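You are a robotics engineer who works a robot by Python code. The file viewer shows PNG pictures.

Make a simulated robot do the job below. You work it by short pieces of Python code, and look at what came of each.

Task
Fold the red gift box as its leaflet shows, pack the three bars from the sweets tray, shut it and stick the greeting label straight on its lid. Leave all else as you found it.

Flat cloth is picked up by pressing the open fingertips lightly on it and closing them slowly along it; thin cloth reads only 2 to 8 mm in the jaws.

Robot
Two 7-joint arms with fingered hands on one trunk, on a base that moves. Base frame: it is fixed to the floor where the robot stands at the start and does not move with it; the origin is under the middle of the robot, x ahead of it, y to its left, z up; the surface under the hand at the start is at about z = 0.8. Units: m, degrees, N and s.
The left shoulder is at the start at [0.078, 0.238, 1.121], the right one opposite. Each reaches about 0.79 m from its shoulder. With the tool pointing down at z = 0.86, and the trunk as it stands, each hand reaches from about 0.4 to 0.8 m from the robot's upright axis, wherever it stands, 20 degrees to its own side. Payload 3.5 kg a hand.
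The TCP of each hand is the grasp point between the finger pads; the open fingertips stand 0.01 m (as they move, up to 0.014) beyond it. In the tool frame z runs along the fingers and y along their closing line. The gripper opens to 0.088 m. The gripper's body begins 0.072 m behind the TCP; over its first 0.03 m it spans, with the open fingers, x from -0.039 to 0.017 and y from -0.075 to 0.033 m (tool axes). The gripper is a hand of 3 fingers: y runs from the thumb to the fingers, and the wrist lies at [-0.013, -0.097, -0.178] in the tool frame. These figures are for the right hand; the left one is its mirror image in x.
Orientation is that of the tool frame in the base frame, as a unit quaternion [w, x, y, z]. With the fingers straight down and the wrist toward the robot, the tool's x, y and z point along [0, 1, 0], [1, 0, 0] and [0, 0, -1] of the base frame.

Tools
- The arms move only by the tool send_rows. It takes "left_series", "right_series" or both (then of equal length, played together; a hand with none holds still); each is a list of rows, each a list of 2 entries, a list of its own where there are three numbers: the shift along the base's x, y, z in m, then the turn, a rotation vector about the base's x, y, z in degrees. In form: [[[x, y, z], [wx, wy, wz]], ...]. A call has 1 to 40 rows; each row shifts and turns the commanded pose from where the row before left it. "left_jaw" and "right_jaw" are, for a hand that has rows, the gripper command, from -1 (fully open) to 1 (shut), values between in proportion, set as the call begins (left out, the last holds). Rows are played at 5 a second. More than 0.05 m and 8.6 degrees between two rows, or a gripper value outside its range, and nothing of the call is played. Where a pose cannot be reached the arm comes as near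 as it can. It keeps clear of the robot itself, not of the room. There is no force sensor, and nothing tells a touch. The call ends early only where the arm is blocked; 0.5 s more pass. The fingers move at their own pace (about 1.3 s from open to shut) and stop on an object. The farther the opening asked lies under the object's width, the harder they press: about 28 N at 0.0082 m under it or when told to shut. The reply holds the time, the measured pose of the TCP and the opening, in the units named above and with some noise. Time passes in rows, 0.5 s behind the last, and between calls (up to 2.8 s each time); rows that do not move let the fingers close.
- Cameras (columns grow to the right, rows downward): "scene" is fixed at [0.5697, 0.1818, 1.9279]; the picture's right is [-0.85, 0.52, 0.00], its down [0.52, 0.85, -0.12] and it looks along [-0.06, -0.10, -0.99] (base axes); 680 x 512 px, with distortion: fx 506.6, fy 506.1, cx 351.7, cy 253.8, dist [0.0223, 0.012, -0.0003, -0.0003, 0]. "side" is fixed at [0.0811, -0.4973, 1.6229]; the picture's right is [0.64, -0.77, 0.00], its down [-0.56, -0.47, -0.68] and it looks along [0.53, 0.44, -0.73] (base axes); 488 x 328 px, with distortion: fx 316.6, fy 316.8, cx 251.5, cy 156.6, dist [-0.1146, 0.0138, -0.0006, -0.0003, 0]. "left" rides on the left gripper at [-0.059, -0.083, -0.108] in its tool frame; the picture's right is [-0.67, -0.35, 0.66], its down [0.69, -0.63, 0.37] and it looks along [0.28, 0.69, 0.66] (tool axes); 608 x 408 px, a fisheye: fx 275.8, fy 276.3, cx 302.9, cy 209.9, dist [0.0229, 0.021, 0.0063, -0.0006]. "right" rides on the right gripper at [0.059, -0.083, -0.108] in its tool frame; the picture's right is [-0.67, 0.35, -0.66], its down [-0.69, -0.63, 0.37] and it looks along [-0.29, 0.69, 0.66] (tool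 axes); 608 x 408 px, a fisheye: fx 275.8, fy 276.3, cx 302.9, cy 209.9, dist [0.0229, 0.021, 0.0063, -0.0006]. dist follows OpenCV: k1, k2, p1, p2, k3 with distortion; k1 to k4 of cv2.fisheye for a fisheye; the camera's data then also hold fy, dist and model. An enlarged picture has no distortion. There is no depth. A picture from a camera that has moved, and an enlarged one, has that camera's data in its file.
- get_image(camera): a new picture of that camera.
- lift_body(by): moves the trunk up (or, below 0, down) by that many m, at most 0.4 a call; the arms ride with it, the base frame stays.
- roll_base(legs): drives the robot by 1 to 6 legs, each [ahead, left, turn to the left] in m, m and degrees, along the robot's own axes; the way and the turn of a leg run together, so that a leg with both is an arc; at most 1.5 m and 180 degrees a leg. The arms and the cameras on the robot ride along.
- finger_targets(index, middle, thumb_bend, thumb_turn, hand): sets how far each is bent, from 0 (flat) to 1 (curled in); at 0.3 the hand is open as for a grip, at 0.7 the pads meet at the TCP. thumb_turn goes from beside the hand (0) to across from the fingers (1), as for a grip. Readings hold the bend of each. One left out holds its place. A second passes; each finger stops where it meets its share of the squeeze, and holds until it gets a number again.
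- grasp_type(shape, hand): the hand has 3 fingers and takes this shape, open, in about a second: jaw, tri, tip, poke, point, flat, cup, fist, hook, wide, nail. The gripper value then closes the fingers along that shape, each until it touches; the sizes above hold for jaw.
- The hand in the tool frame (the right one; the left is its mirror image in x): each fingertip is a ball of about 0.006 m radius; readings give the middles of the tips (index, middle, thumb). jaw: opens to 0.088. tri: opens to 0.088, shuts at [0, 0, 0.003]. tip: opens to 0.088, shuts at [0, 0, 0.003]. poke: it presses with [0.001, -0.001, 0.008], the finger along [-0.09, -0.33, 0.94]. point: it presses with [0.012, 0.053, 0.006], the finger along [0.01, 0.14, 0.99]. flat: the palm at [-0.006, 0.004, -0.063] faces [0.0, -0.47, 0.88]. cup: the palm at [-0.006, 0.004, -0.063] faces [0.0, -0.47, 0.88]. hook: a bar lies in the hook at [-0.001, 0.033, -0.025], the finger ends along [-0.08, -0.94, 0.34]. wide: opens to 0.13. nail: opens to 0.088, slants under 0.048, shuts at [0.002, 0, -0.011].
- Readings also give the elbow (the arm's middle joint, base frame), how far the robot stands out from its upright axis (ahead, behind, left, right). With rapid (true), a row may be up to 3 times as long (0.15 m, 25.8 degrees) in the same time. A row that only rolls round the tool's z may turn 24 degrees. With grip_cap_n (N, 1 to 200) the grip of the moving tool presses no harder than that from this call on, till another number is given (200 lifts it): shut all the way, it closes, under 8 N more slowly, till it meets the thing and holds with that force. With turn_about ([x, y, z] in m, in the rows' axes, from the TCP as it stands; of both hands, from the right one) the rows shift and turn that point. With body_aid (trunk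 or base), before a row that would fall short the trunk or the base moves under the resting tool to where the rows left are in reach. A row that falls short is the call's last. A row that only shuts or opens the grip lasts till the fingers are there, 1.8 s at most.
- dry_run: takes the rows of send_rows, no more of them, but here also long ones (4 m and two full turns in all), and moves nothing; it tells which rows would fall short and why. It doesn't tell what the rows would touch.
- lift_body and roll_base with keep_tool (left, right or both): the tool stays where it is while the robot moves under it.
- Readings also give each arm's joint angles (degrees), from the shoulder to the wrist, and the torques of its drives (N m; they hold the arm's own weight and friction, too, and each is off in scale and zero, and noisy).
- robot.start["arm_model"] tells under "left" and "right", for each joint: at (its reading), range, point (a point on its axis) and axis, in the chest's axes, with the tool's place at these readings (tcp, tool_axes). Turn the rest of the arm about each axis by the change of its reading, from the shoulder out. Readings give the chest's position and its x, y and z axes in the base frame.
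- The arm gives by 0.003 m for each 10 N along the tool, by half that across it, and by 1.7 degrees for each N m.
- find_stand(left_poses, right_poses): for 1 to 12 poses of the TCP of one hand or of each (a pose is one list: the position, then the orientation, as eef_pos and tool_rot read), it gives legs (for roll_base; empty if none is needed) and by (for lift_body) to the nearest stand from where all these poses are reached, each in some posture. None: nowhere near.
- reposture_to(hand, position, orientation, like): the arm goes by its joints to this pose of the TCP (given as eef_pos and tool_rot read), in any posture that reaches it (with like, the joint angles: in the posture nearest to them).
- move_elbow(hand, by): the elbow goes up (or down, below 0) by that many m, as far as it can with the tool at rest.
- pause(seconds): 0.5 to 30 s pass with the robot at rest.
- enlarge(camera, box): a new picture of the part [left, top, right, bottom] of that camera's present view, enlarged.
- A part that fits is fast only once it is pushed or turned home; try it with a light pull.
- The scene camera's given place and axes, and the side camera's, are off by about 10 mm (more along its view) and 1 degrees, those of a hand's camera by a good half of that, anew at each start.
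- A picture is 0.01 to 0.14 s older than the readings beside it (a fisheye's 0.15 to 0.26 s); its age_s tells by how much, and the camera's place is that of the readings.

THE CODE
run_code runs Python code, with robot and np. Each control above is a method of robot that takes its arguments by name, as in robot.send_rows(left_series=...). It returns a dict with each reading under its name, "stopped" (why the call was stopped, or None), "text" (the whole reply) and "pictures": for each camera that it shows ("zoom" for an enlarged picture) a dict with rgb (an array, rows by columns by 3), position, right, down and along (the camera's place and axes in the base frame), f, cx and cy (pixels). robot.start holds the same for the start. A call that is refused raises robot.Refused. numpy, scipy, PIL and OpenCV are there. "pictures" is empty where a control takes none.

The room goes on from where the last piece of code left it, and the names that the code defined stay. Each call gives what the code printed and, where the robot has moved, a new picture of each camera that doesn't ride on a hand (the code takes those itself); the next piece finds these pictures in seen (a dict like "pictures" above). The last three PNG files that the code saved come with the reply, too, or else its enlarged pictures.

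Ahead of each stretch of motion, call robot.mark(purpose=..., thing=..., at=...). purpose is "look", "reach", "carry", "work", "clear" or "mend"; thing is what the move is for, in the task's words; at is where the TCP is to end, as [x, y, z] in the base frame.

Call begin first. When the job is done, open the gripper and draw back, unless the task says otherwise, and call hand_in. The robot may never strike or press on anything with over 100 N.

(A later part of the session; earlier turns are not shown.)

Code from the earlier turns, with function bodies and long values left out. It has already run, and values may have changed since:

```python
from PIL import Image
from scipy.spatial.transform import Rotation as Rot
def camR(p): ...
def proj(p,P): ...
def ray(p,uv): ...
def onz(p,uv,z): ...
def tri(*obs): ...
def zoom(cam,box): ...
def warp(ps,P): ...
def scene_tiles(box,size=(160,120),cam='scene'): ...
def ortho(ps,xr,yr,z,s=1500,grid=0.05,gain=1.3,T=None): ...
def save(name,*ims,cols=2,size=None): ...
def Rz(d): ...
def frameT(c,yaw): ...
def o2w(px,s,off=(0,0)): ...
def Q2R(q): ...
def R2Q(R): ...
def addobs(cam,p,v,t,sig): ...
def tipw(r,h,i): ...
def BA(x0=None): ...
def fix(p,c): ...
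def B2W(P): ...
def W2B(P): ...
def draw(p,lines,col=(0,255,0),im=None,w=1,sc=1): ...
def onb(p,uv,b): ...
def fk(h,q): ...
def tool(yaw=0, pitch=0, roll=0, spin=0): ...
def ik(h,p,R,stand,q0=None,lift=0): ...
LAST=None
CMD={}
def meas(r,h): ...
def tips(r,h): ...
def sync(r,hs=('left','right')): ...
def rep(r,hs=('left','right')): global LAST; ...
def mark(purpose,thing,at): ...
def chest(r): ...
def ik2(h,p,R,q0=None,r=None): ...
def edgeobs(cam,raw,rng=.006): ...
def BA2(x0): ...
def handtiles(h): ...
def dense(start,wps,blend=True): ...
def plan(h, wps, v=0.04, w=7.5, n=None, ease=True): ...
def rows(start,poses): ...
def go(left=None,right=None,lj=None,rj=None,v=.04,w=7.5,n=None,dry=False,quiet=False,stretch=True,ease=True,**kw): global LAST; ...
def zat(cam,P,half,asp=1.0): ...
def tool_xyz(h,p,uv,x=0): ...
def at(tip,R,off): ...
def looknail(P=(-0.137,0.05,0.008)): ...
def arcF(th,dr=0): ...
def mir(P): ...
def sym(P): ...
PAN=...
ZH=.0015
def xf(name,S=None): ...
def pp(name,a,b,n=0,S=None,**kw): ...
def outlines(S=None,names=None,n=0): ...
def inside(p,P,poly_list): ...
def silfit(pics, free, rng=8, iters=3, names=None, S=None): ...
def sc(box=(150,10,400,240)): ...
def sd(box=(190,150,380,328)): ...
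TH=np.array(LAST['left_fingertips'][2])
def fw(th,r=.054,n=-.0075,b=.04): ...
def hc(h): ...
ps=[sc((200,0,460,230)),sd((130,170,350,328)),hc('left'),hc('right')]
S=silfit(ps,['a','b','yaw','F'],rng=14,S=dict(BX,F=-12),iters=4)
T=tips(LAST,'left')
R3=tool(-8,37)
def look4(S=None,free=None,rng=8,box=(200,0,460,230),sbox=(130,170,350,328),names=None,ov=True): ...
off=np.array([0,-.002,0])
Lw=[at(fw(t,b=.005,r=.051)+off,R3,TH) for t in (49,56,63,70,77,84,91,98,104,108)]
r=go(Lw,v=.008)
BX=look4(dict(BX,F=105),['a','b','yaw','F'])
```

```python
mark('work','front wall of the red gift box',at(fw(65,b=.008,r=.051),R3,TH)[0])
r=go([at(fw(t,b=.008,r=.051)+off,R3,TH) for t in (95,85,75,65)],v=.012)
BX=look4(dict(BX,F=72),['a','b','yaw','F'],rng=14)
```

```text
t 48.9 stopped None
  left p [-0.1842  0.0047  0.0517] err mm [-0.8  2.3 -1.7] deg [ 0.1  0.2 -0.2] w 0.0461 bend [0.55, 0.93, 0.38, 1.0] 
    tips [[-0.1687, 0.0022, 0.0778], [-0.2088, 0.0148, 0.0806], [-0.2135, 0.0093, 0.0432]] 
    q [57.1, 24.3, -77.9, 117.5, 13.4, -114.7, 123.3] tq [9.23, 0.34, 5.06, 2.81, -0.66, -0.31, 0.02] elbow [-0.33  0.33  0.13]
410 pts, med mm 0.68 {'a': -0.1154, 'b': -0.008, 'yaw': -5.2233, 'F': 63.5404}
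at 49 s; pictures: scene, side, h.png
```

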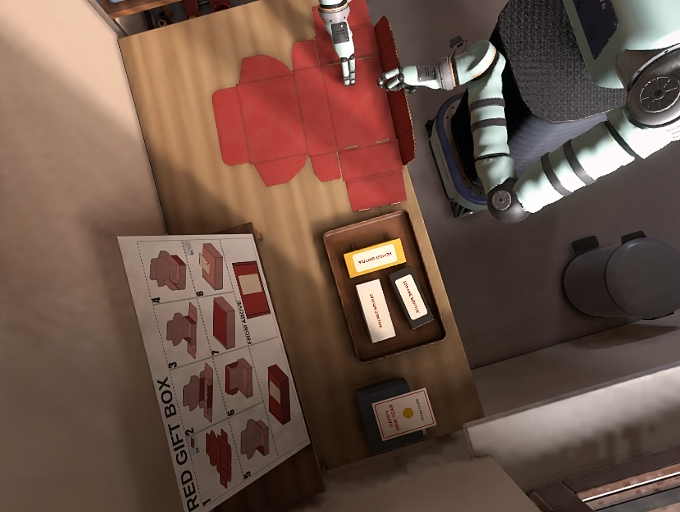

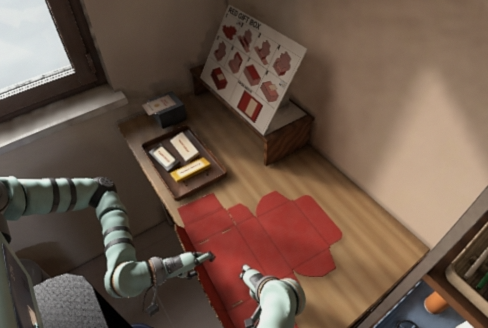

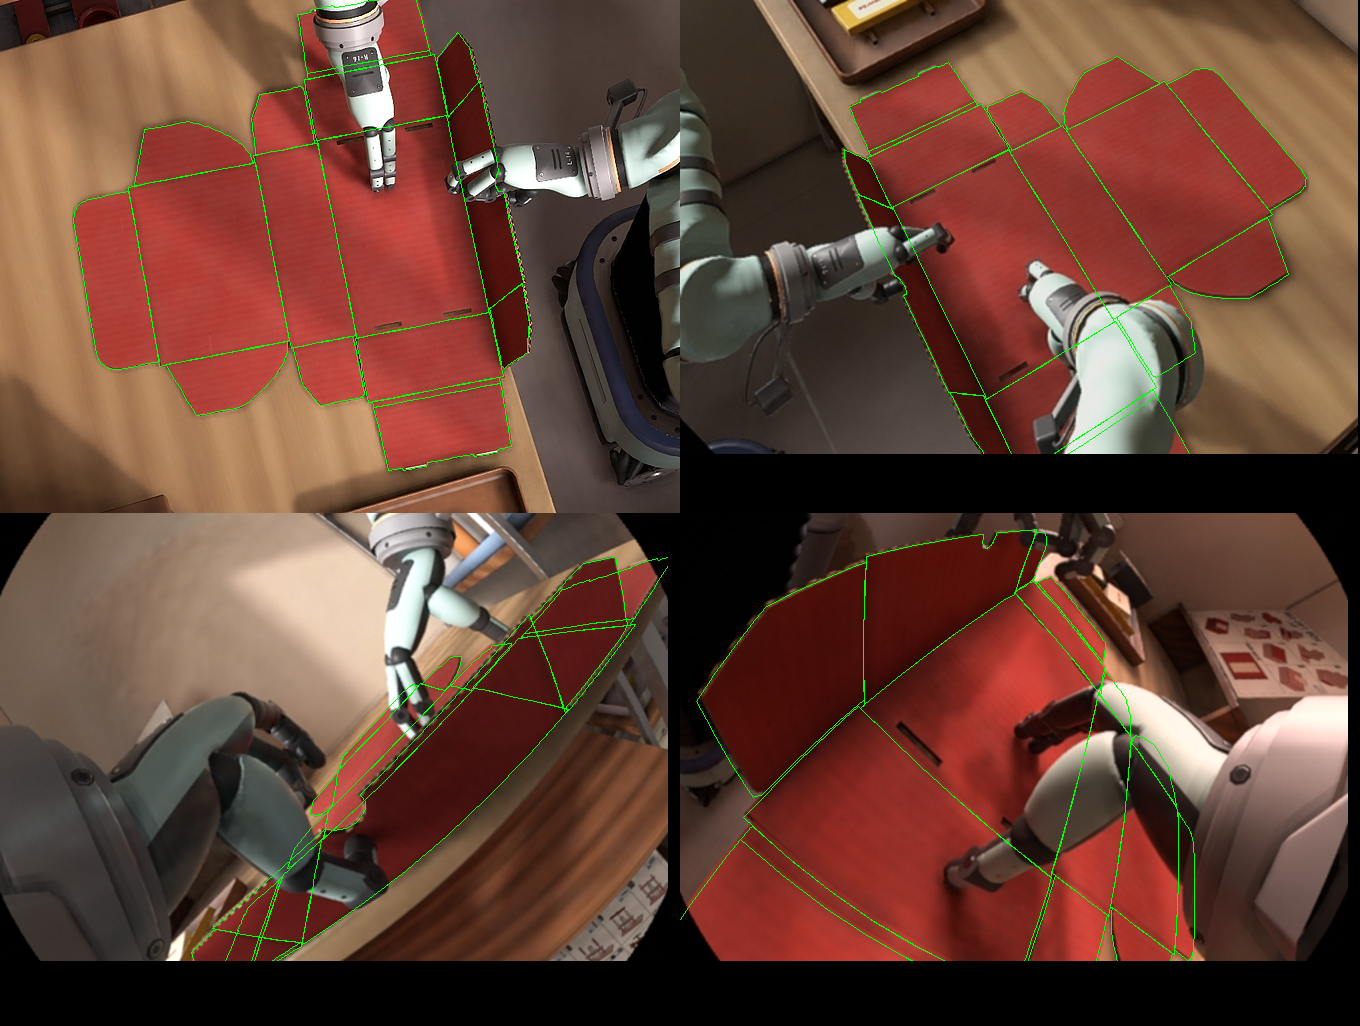

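```python
off=np.array([.001,-.002,0])
mark('work','front wall of the red gift box',at(fw(138,b=.012,r=.051),R3,TH)[0])
r=go([at(fw(t,b=.012,r=.051)+off,R3,TH) for t in (75,85,95,105,115,123,130,138)],v=.012)
BX=look4(dict(BX,F=136),['a','b','yaw','F'],rng=10); Image.open('h.png').save('h1.png')
r=go([at(fw(t,b=.012,r=.051)+off,R3,TH) for t in (125,110,95,85,76)],v=.014)
BX=look4(dict(BX,F=82),['a','b','yaw','F'],rng=14)
```

```text
t 51.0 stopped None
  left p [-0.1223  0.0041  0.0512] err mm [-1.3  3.2  1.1] deg [ 0.1  0.2 -0.2] w 0.0458 bend [0.55, 0.93, 0.38, 1.0] 
    tips [[-0.1068, 0.0016, 0.0773], [-0.1469, 0.0142, 0.0801], [-0.1514, 0.0081, 0.0441]] 
    q [64.0, 26.0, -77.6, 107.7, 14.4, -102.3, 122.1] tq [11.14, 2.84, 5.55, 1.19, -0.46, -0.25, -0.01] elbow [-0.31  0.33  0.17]
402 pts, med mm 1.11 {'a': -0.1135, 'b': -0.007, 'yaw': -6.6409, 'F': 126.6238}
t 54.7 stopped None
  left p [-0.1703  0.0124  0.0569] err mm [ 0.6  3.5 -1.1] deg [ 0.2  0.1 -0.2] w 0.048 bend [0.55, 0.93, 0.38, 1.0] 
    tips [[-0.1548, 0.0099, 0.083], [-0.1949, 0.0224, 0.0858], [-0.2006, 0.017, 0.0475]] 
    q [58.2, 26.0, -76.8, 117.2, 13.9, -112.0, 122.2] tq [9.8, 0.45, 5.13, 2.74, -0.52, -0.24, 0.05] elbow [-0.33  0.34  0.14]
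381 pts, med mm 0.59 {'a': -0.1129, 'b': -0.0072, 'yaw': -6.5713, 'F': 75.7345}
at 55 s; pictures: scene, side, h1.png, h.png
```

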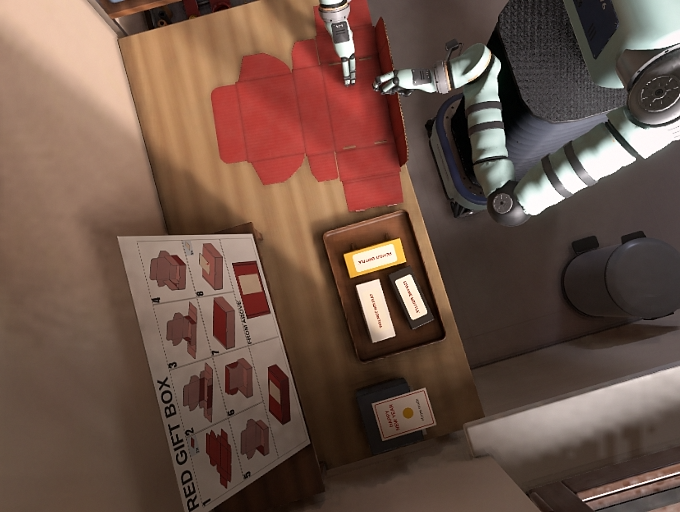

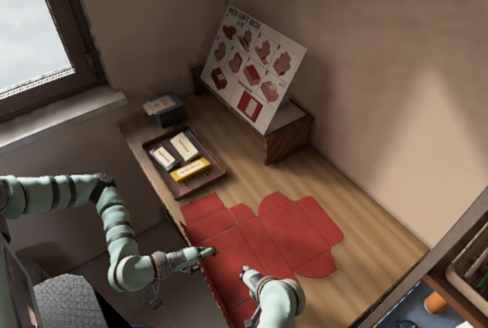

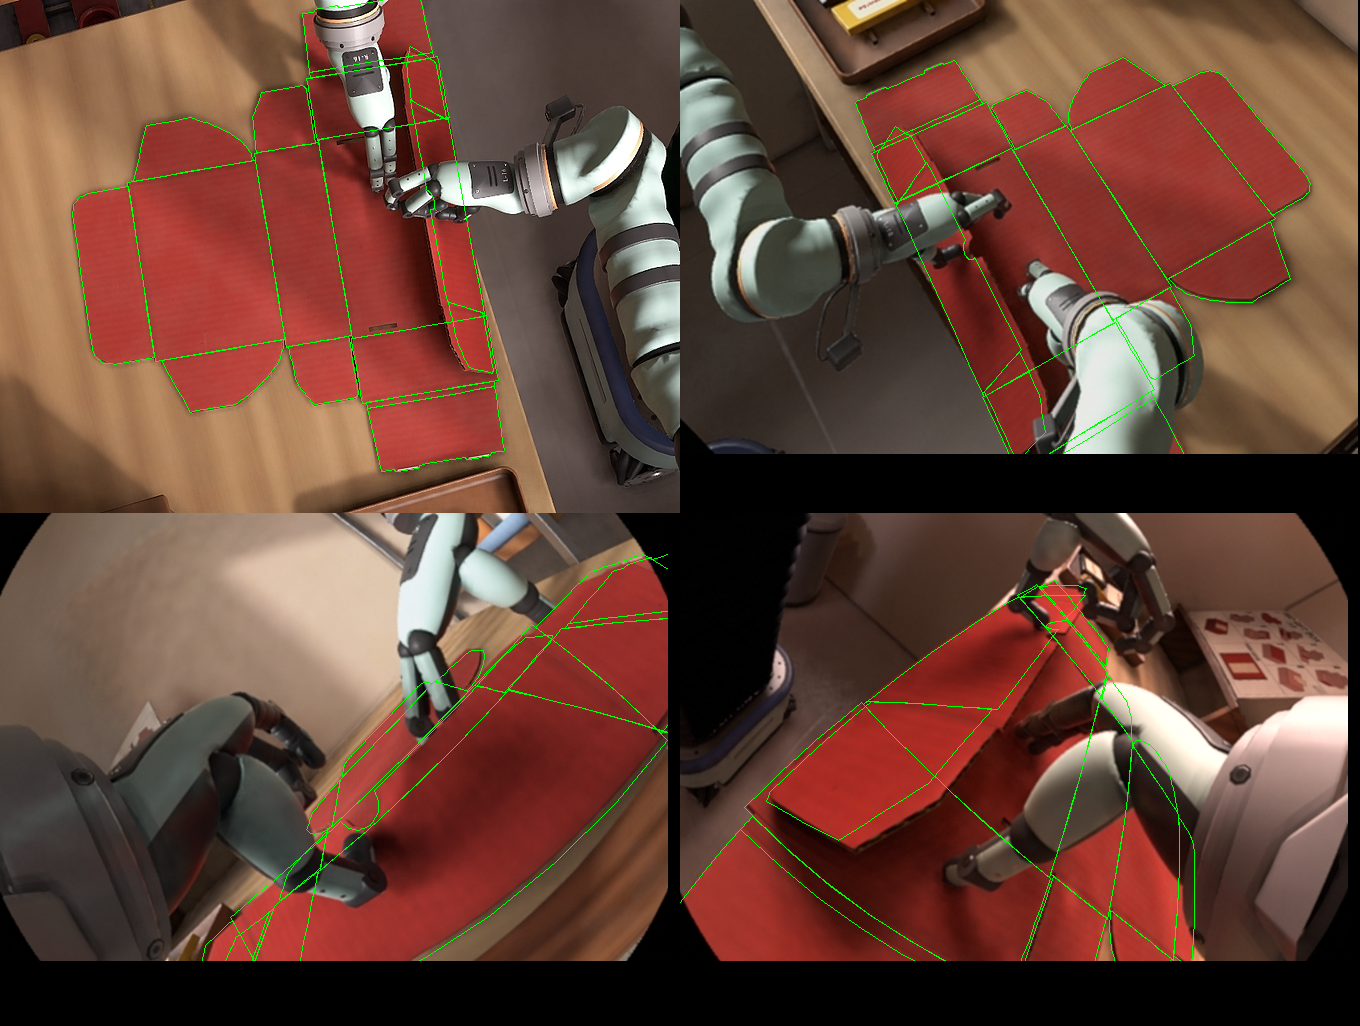

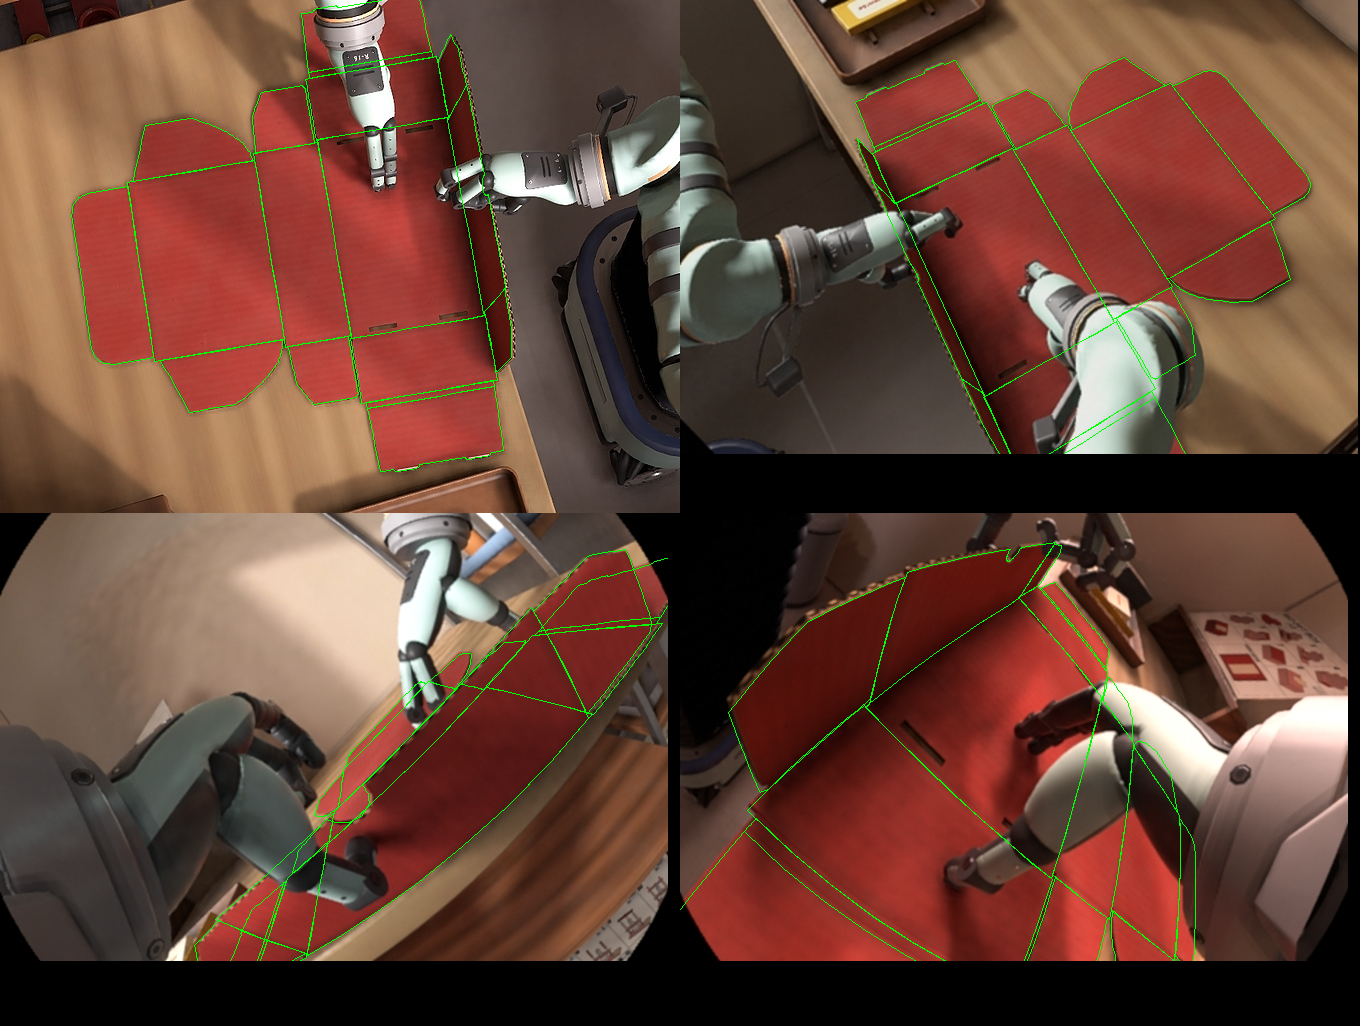

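```python
T=tips(LAST,'left'); R,t=xf('F'); print('thumb in wall frame',R.T@(T[2]-t))
save('h.png',zat('left',T[2],45),zat('side',T[2],18))
# force estimate from the Jacobian
def jac(h,r):
    pc,Rc=chest(r); t,R,pts,axs=fk(h,r[h+'_joint angles']); return pts@Rc.T+pc,axs@Rc.T
pts,axs=jac('left',LAST); print(np.array([np.cross(a,T[2]-p) for p,a in zip(pts,axs)]))
```

```text
thumb in wall frame [-0.1186  0.014  -0.0092]
[[ 0.2017 -0.1247  0.3747]
 [ 0.2503  0.4403 -0.0765]
 [ 0.2333  0.0077  0.3017]
 [-0.2518 -0.161   0.1947]
 [-0.0978  0.0026 -0.156 ]
 [-0.072  -0.1456 -0.0656]
 [-0.0043 -0.0499  0.0098]]
at 57 s; pictures: h.png
```

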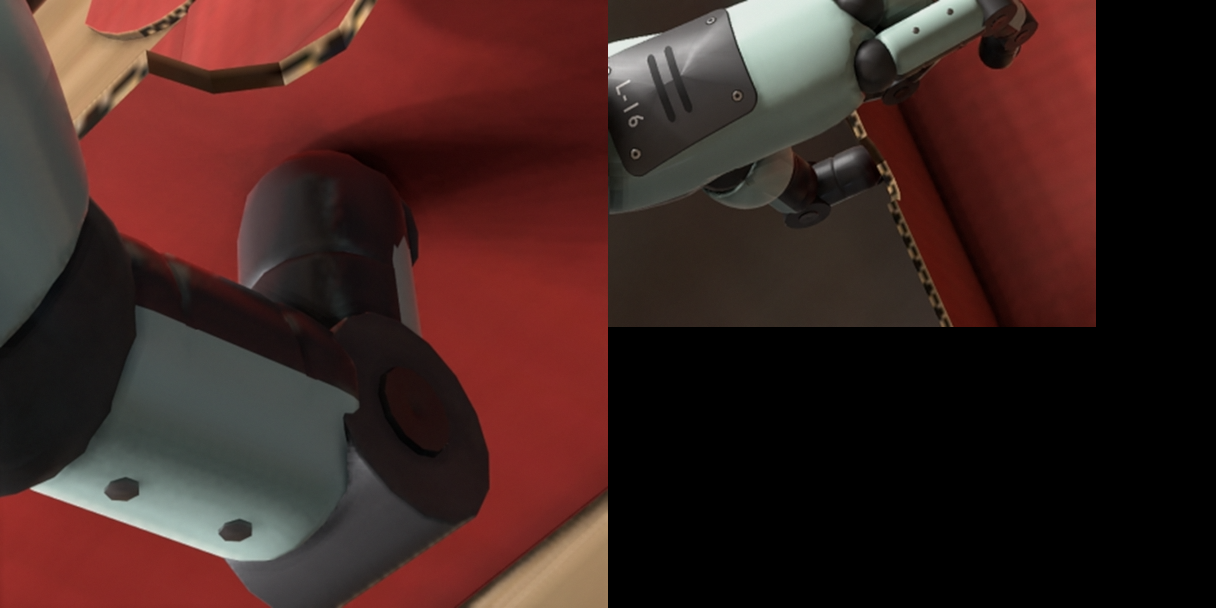

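```python
pin=pp('floor',.03,-.045); pin[2]=.0075
Rw=[(CMD['right'][0]+[0,0,.012],None,.02),(pin+[0,0,.008],tool(80,1.2)),(pin,None,.008)]
Lw=[at(fw(58,b=.045,r=.051)+off,R3,TH)]
mark('work','red gift box',pin)
r=go(Lw,Rw,v=.025,stretch=False)
BX=look4(dict(BX,F=72),['a','b','yaw','F'],rng=14)
```

```text
t 59.3 stopped None
  left p [-0.1787  0.0445  0.0478] err mm [ 1.5  1.7 -1.8] deg [ 0.3  0.3 -0.1] w 0.048 bend [0.55, 0.93, 0.38, 1.0] 
    tips [[-0.1632, 0.042, 0.0739], [-0.2033, 0.0544, 0.0768], [-0.2091, 0.049, 0.0385]] 
    q [55.8, 32.2, -78.4, 122.1, 11.5, -110.6, 123.3] tq [9.27, 1.91, 4.88, 3.2, -0.52, -0.28, 0.04] elbow [-0.34  0.37  0.14]
  right p [-0.0918 -0.0553  0.0116] err mm [-3.5  0.1  4.1] deg [ 0.6 -0.2 -0.2] w 0.0819 bend [0.3, 0.3, 0.35, 0.97] 
    tips [[-0.0881, -0.0054, 0.0113], [-0.0737, -0.008, 0.0104], [-0.1005, -0.1059, 0.0087]] 
    q [55.1, 35.6, -37.3, 80.8, 102.7, -81.8, -19.7] tq [8.66, 1.91, 2.83, 2.71, -0.54, -0.15, -0.12] elbow [-0.34 -0.32  0.16]
339 pts, med mm 0.68 {'a': -0.1127, 'b': -0.007, 'yaw': -6.5637, 'F': 71.2533}
at 59 s; pictures: scene, side, h.png
```

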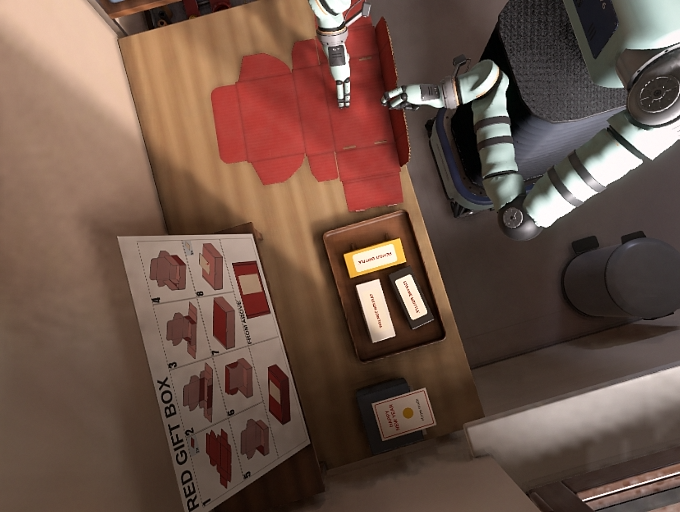

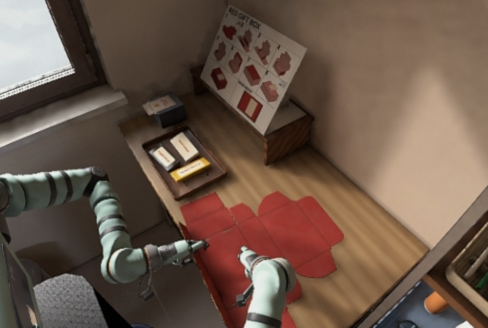

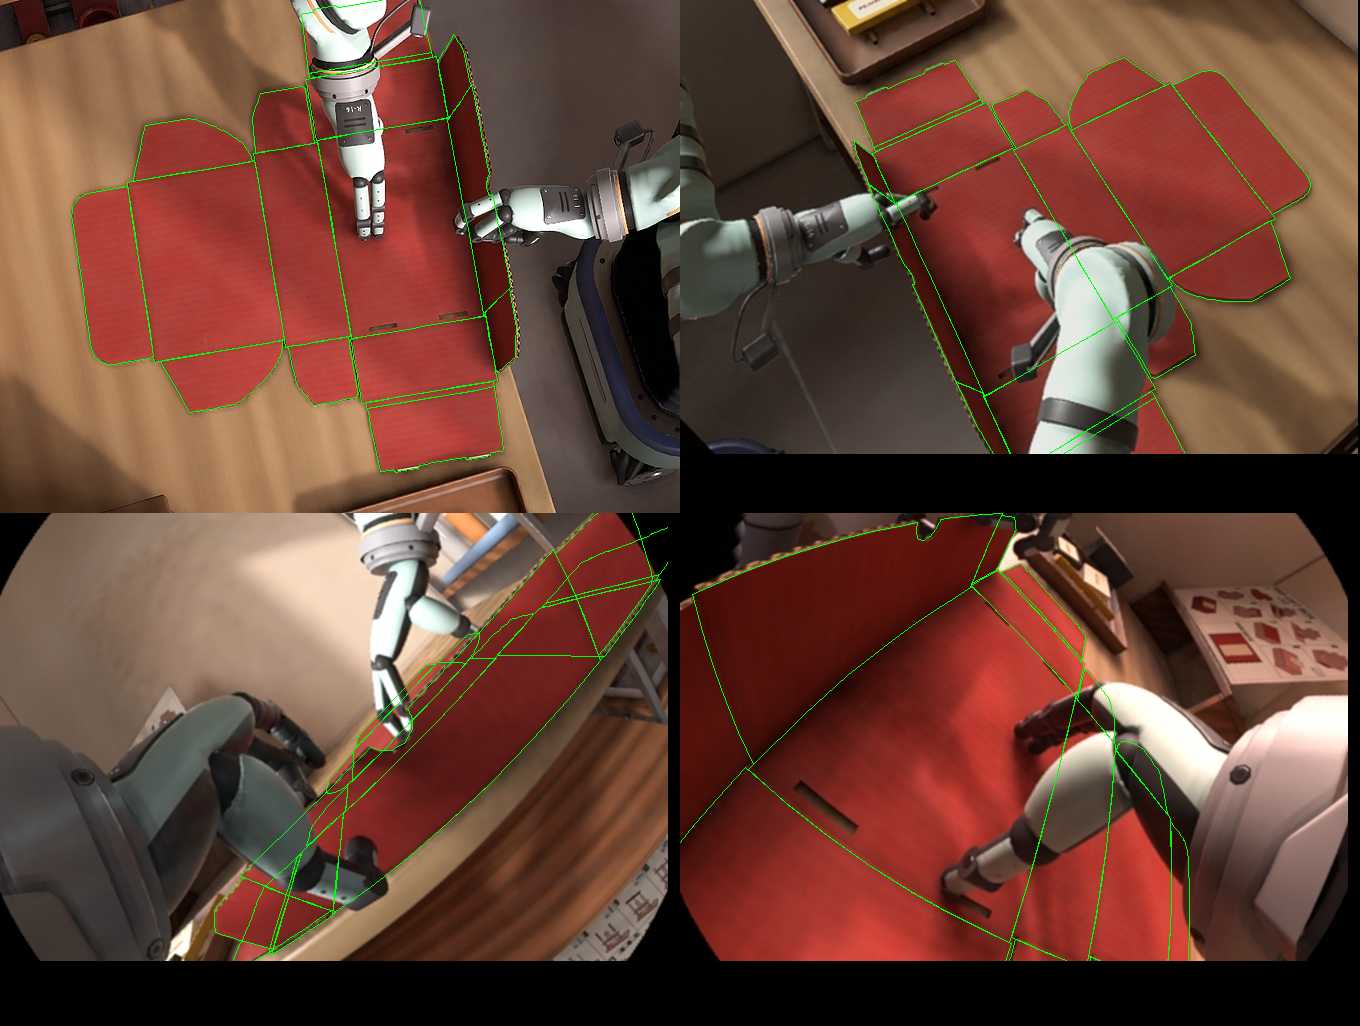

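```python
off=np.array([-.001,-.002,.001])
def Rp(t): return tool(-8,np.interp(t,[90,165],[37,24]))
mark('work','front wall of the red gift box',at(fw(167,b=.045,r=.051),Rp(167),TH)[0])
r=go([at(fw(t,b=.045,r=.051)+off,Rp(t),TH) for t in (72,85,95,105,115,125,135,145,153,160,167)],[(CMD['right'][0]-[0,0,.0025],None)],v=.011,stretch=False)
BX=look4(dict(BX,F=164),['a','b','yaw'],rng=10,names=['lid','tuck','wL','wR','iL','iR','eBL','eBR']); Image.open('h.png').save('h1.png')
r=go([at(fw(t,b=.045,r=.051)+off,Rp(t),TH) for t in (155,140,125,110,95,85,70)],v=.016)
BX=look4(dict(BX,F=85),['a','b','yaw','F'],rng=14)
```

```text
t 62.1 stopped None
  left p [-0.1059  0.0355  0.0355] err mm [-5.9  2.  12. ] deg [ 0.2  0.5 -0.2] w 0.0458 bend [0.55, 0.93, 0.38, 1.0] 
    tips [[-0.0848, 0.0322, 0.0573], [-0.1231, 0.0445, 0.0696], [-0.1345, 0.0412, 0.0353]] 
    q [66.9, 31.9, -73.9, 106.2, 29.9, -93.5, 114.3] tq [2.51, 5.96, -1.1, -5.13, 1.74, 0.43, -0.14] elbow [-0.3   0.35  0.19]
  right p [-0.0932 -0.0539  0.0107] err mm [-4.9  1.4  5.7] deg [-0.  -0.5 -0.5] w 0.0799 bend [0.3, 0.3, 0.38, 0.98] 
    tips [[-0.0892, -0.0041, 0.01], [-0.0744, -0.006, 0.0084], [-0.0993, -0.1021, 0.0082]] 
    q [55.5, 35.0, -37.4, 79.6, 102.4, -81.7, -20.2] tq [5.46, 2.15, 1.34, 2.94, -0.05, -0.87, -0.03] elbow [-0.33 -0.32  0.16]
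224 pts, med mm 0.55 {'a': -0.1073, 'b': -0.0059, 'yaw': -8.7769}
t 66.9 stopped None
  left p [-0.1663  0.0491  0.0555] err mm [-0.7  2.6 -1.2] deg [ 0.1 -0.2 -0.1] w 0.0455 bend [0.55, 0.93, 0.38, 1.0] 
    tips [[-0.1509, 0.0467, 0.0817], [-0.1911, 0.0591, 0.0843], [-0.1971, 0.0524, 0.0465]] 
    q [58.1, 33.6, -77.9, 121.3, 13.0, -108.8, 123.5] tq [9.54, 1.62, 5.03, 3.06, -0.54, -0.21, 0.04] elbow [-0.33  0.37  0.15]
377 pts, med mm 0.75 {'a': -0.1076, 'b': -0.0058, 'yaw': -8.7536, 'F': 83.2846}
at 67 s; pictures: scene, side, h1.png, h.png
```

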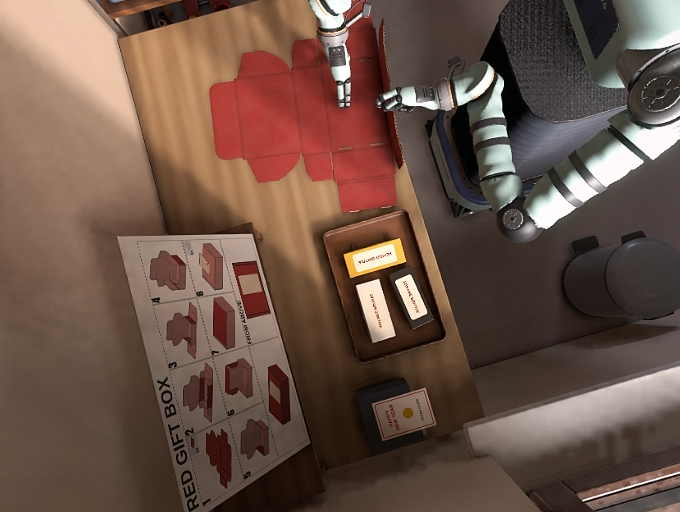

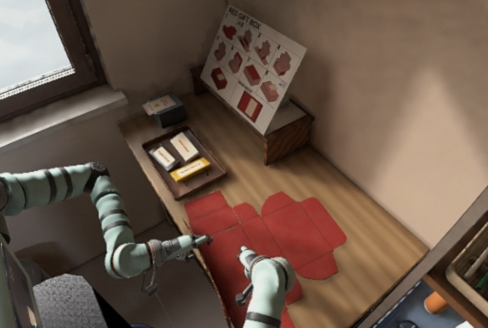

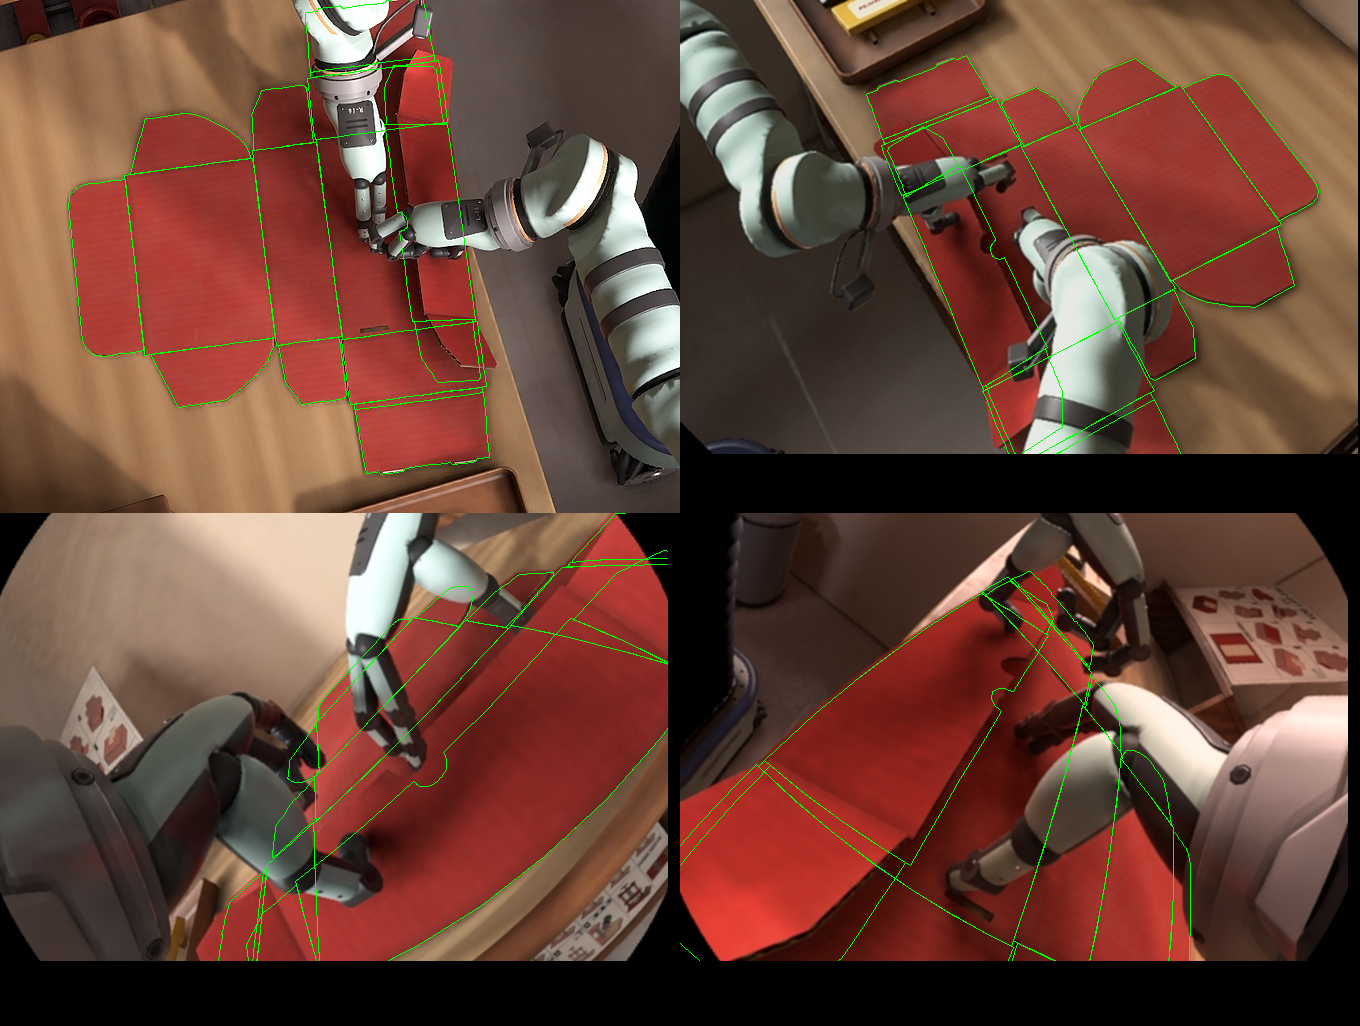

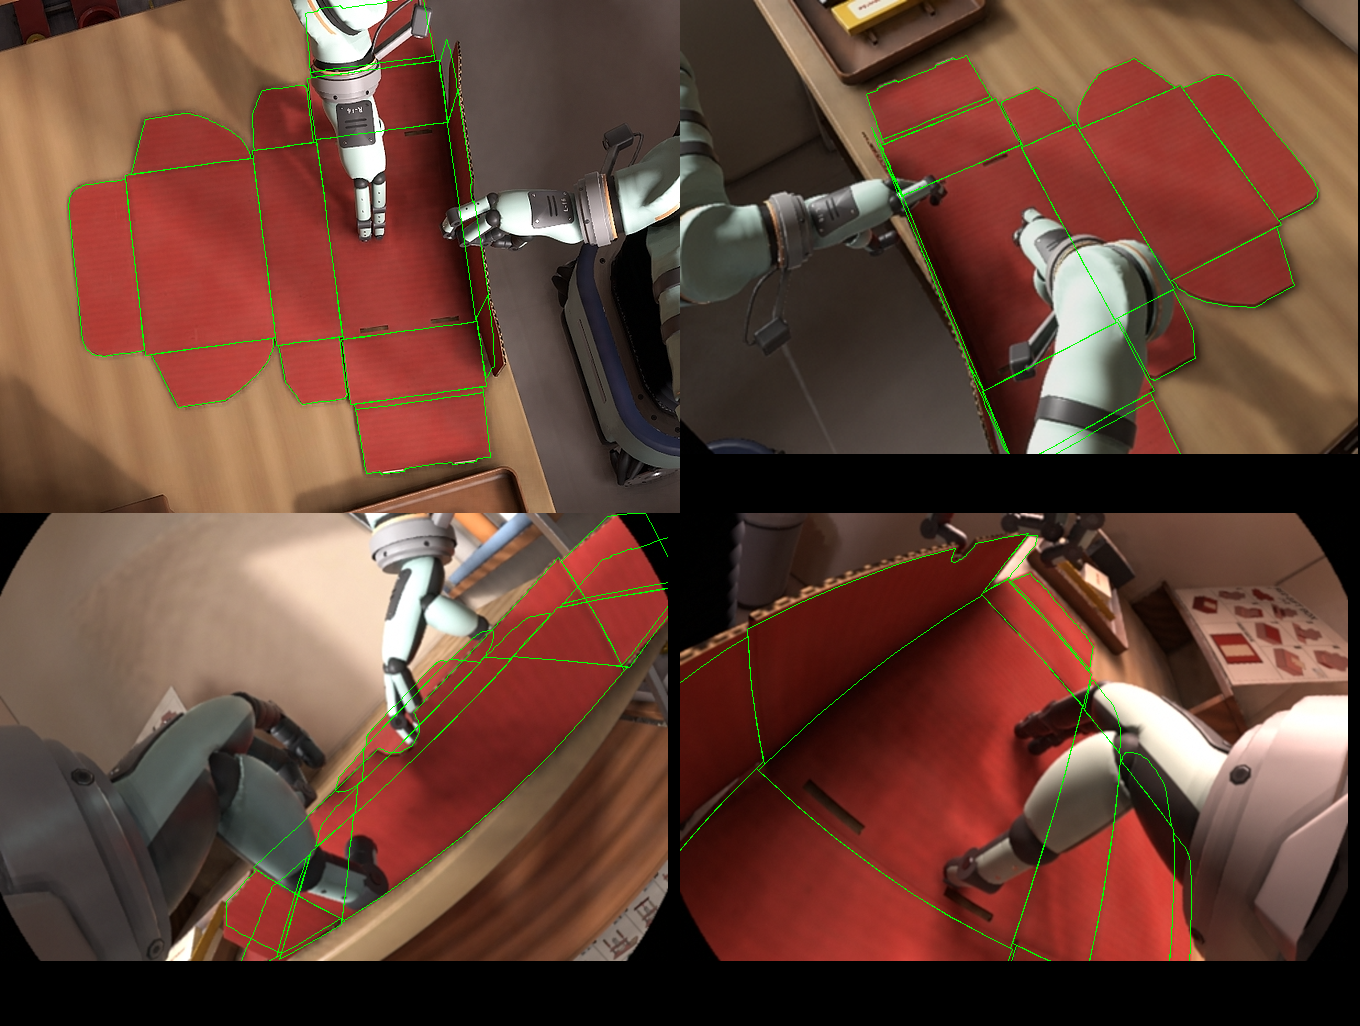

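```python
BX.update(eFL=-10.,eFR=-10.); BX=look4(BX,['F','eFL','eFR'],rng=6)
CMD['right']=(CMD['right'][0]+[-.0035,.0005,0],CMD['right'][1]); CMD['left']=(CMD['left'][0]+[0,.0024,-.0012],CMD['left'][1])
THj=np.array([0,-.0497,.001]); Rd=tool(87,3,8)
Rw=[(CMD['right'][0]+[0,0,.012],None,.015),at((-.145,-.048,.016),Rd,THj)+(.03,),at((-.2075,-.066,.014),Rd,THj)+(.011,)]
Lw=[(CMD['left'][0]+[-.005,.03,.045],None),((-.10,.17,.17),tool(-15,25)),((.05,.12,.19),tool(-18,30))]
mark('carry','red gift box',Rw[-1][0])
if go(Lw,Rw,dry=True,stretch=False):
    r=go(Lw,Rw,rj=-1,stretch=False)
    mark('reach','lid of the red gift box',(.15,.04,.1))
    r=robot.grasp_type(shape='hook',hand='left'); rep(r,['left']); print(r['left_fingertips'])
    BX=look4(dict(BX,a=-.145,b=-.01,yaw=0),['a','b','yaw'],rng=14)
    T=tips(LAST,'left').mean(0); save('g.png',zat('left',T,100),zat('side',T,25),zat('scene',T,40))
```

```text
370 pts, med mm 0.43 {'F': 84.1722, 'eFL': -9.0059, 'eFR': -9.106}
11 rows: every row is in reach
t 72.6 stopped None
  left p [0.0508 0.1185 0.1922] err mm [ 0.8 -1.5  2.2] deg [ 0.1 -0.2  0.1] w 0.0455 bend [0.55, 0.93, 0.38, 1.0] 
    tips [[0.0684, 0.1125, 0.2163], [0.0316, 0.1315, 0.224], [0.0202, 0.1273, 0.187]] 
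    q [83.2, 49.5, -66.8, 90.6, 42.0, -52.2, 79.0] tq [14.49, 5.37, 6.63, 0.53, -0.28, 0.09, 0.07] elbow [-0.29  0.41  0.3 ]
  right p [-0.2021 -0.0154  0.0169] err mm [ 2.3  1.1 -0.7] deg [-0.2  0.1 -0.2] w 0.0859 bend [0.3, 0.3, 0.23, 0.97] 
    tips [[-0.2044, 0.035, 0.0183], [-0.1912, 0.0347, 0.0138], [-0.2052, -0.0653, 0.013]] 
    q [49.1, 38.4, -40.8, 101.3, 106.6, -85.2, -6.1] tq [8.85, 1.93, 5.39, 4.02, 0.2, 0.24, -0.12] elbow [-0.36 -0.34  0.15]
t 74.2 stopped None
  left p [0.0508 0.1185 0.1921] err mm [ 0.8 -1.5  2.1] deg [ 0.1 -0.2  0.1] w 0.04 bend [0.57, 0.5, 0.77, 0.15] 
    tips [[0.0661, 0.1058, 0.2184], [0.0772, 0.1193, 0.2146], [0.0565, 0.075, 0.2428]] 
    q [83.2, 49.5, -66.8, 90.6, 42.0, -52.2, 79.0] tq [14.38, 4.86, 6.58, 0.28, -0.29, 0.11, 0.06] elbow [-0.29  0.41  0.3 ]
[[-0.0073, 0.0292, -0.0135], [0.0089, 0.0328, -0.0069], [-0.0395, 0.0418, -0.0345]]
272 pts, med mm 0.75 {'a': -0.1419, 'b': -0.012, 'yaw': -3.2949}
at 74 s; pictures: scene, side, h.png, g.png
```

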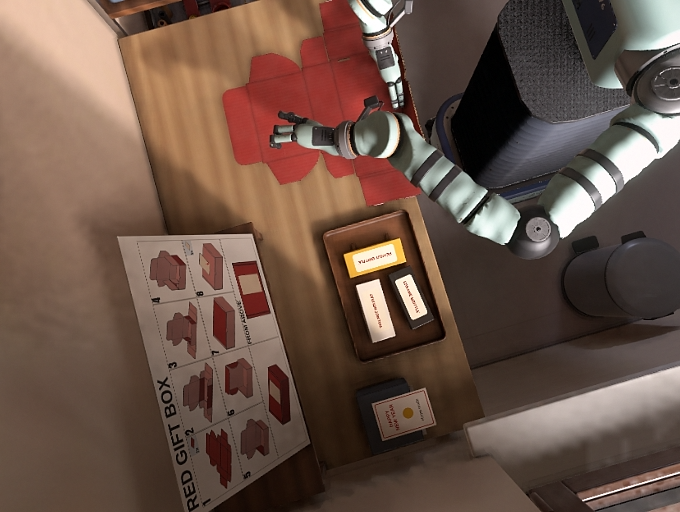

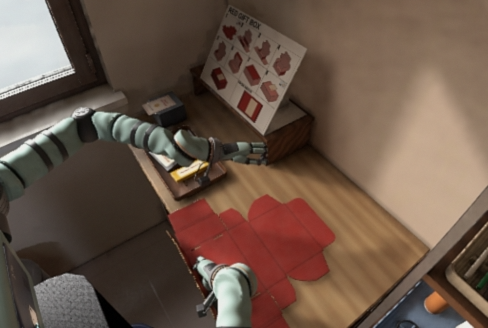

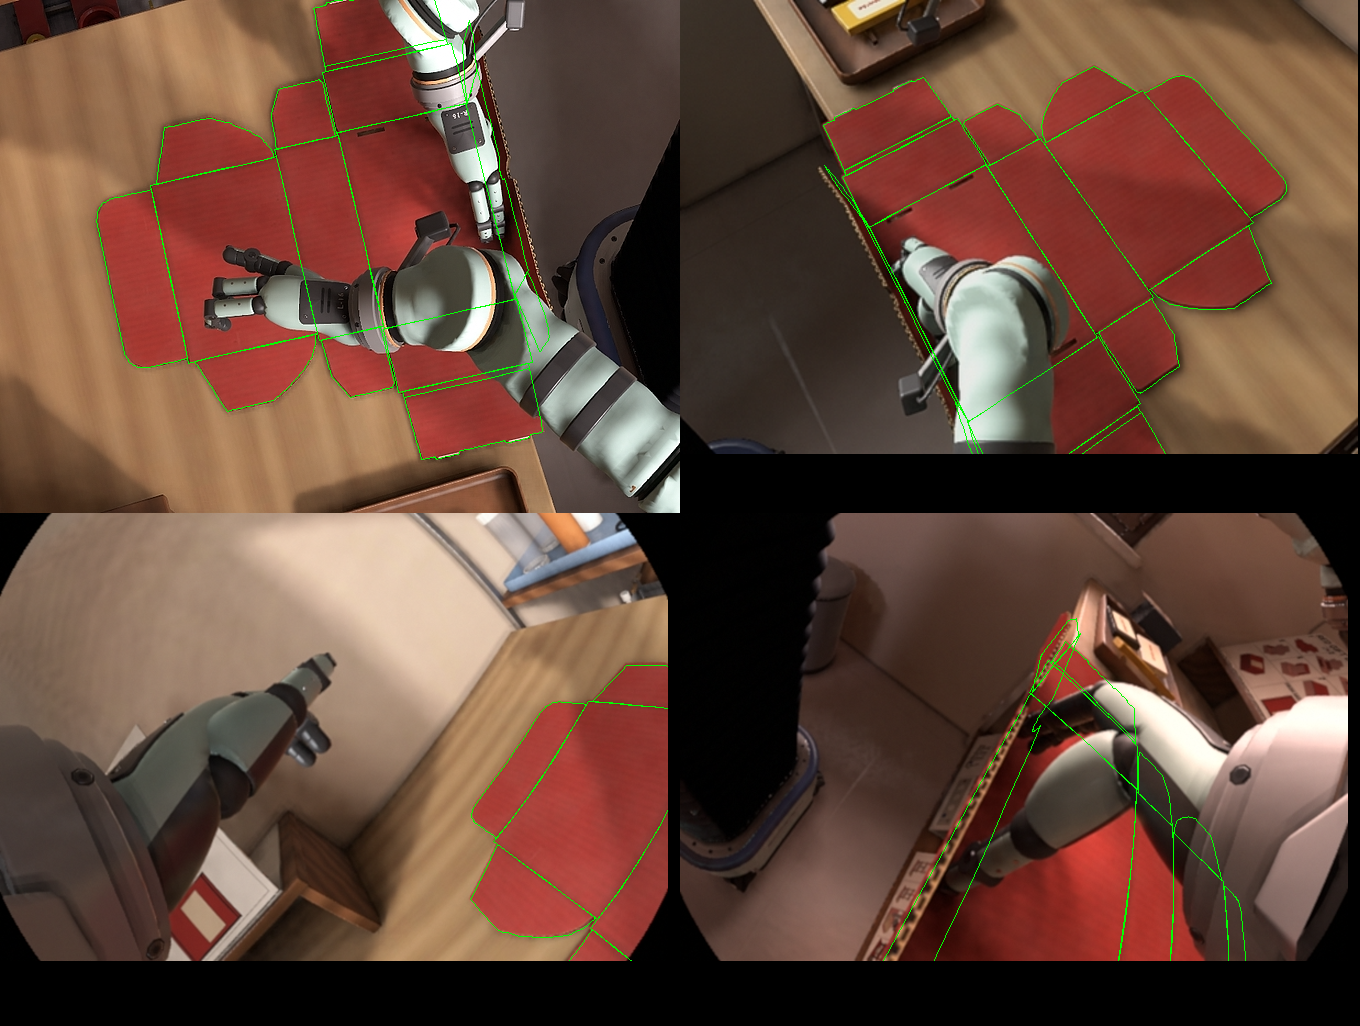

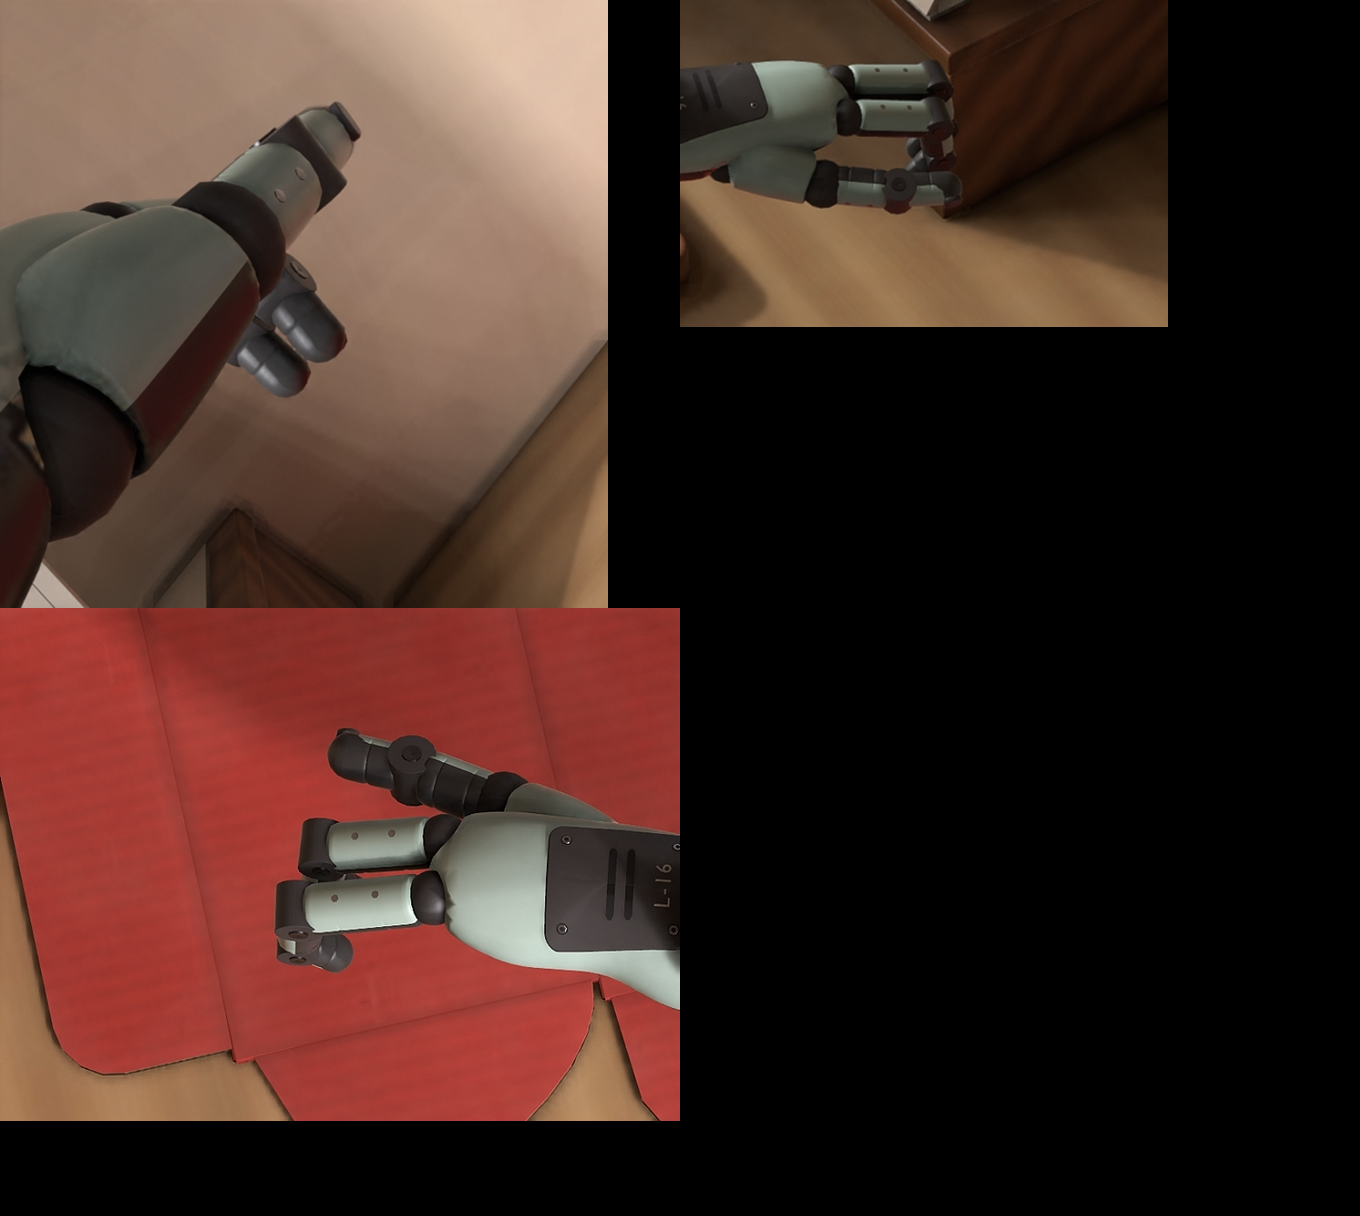

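```python
BX['tilt']=0.
_xf=xf
def xf(name,S=None):
    S=S or BX
    if name=='floor':
        R,t=Rz(S['yaw']),np.array([S['a'],S['b'],ZH]); Rt=Rot.from_euler('y',-S.get('tilt',0),degrees=True).as_matrix(); pv=np.array([-.176,0,0])
        return Rt@R,Rt@(t-pv)+pv
    par,pt,ax,_=PAN[name]; R,t=xf(par,S); Ri=Rot.from_rotvec(np.radians(S[name])*np.array([*ax,0.])).as_matrix(); pt=np.array([*pt,0.])
    return R@Ri,R@(pt-Ri@pt)+t
T=CMD['right'][0]+CMD['right'][1]@THj; print(T)
Rt=tool(87,14,8)
Rw=[at(T+[.002,0,-.002],Rt,THj),at((T[0]+.001,T[1],.0005),Rt,THj)+(.003,)]
mark('work','red gift box',Rw[-1][0])
r=go(right=Rw)
BX=look4(dict(BX,tilt=15,B=-3),['a','b','yaw','tilt','B','lid','F'],rng=20)
```

```text
[-0.2075 -0.066   0.014 ]
t 75.9 stopped None
  right p [-0.2002 -0.0186  0.0155] err mm [ 2.  -0.4  2.1] deg [-0.4 -0.1 -0.2] w 0.0835 bend [0.3, 0.3, 0.33, 0.97] 
    tips [[-0.202, 0.031, 0.0267], [-0.188, 0.0309, 0.0218], [-0.2045, -0.0668, 0.0024]] 
    q [41.7, 37.7, -34.4, 100.5, 109.2, -79.0, -17.5] tq [6.98, 2.51, 4.32, 3.81, -0.01, 0.03, -0.16] elbow [-0.39 -0.35  0.12]
291 pts, med mm 0.94 {'a': -0.142, 'b': -0.0123, 'yaw': -3.2482, 'tilt': 17.5495, 'B': 2.3007, 'lid': -7.629, 'F': 79.2648}
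at 76 s; pictures: scene, side, h.png
```

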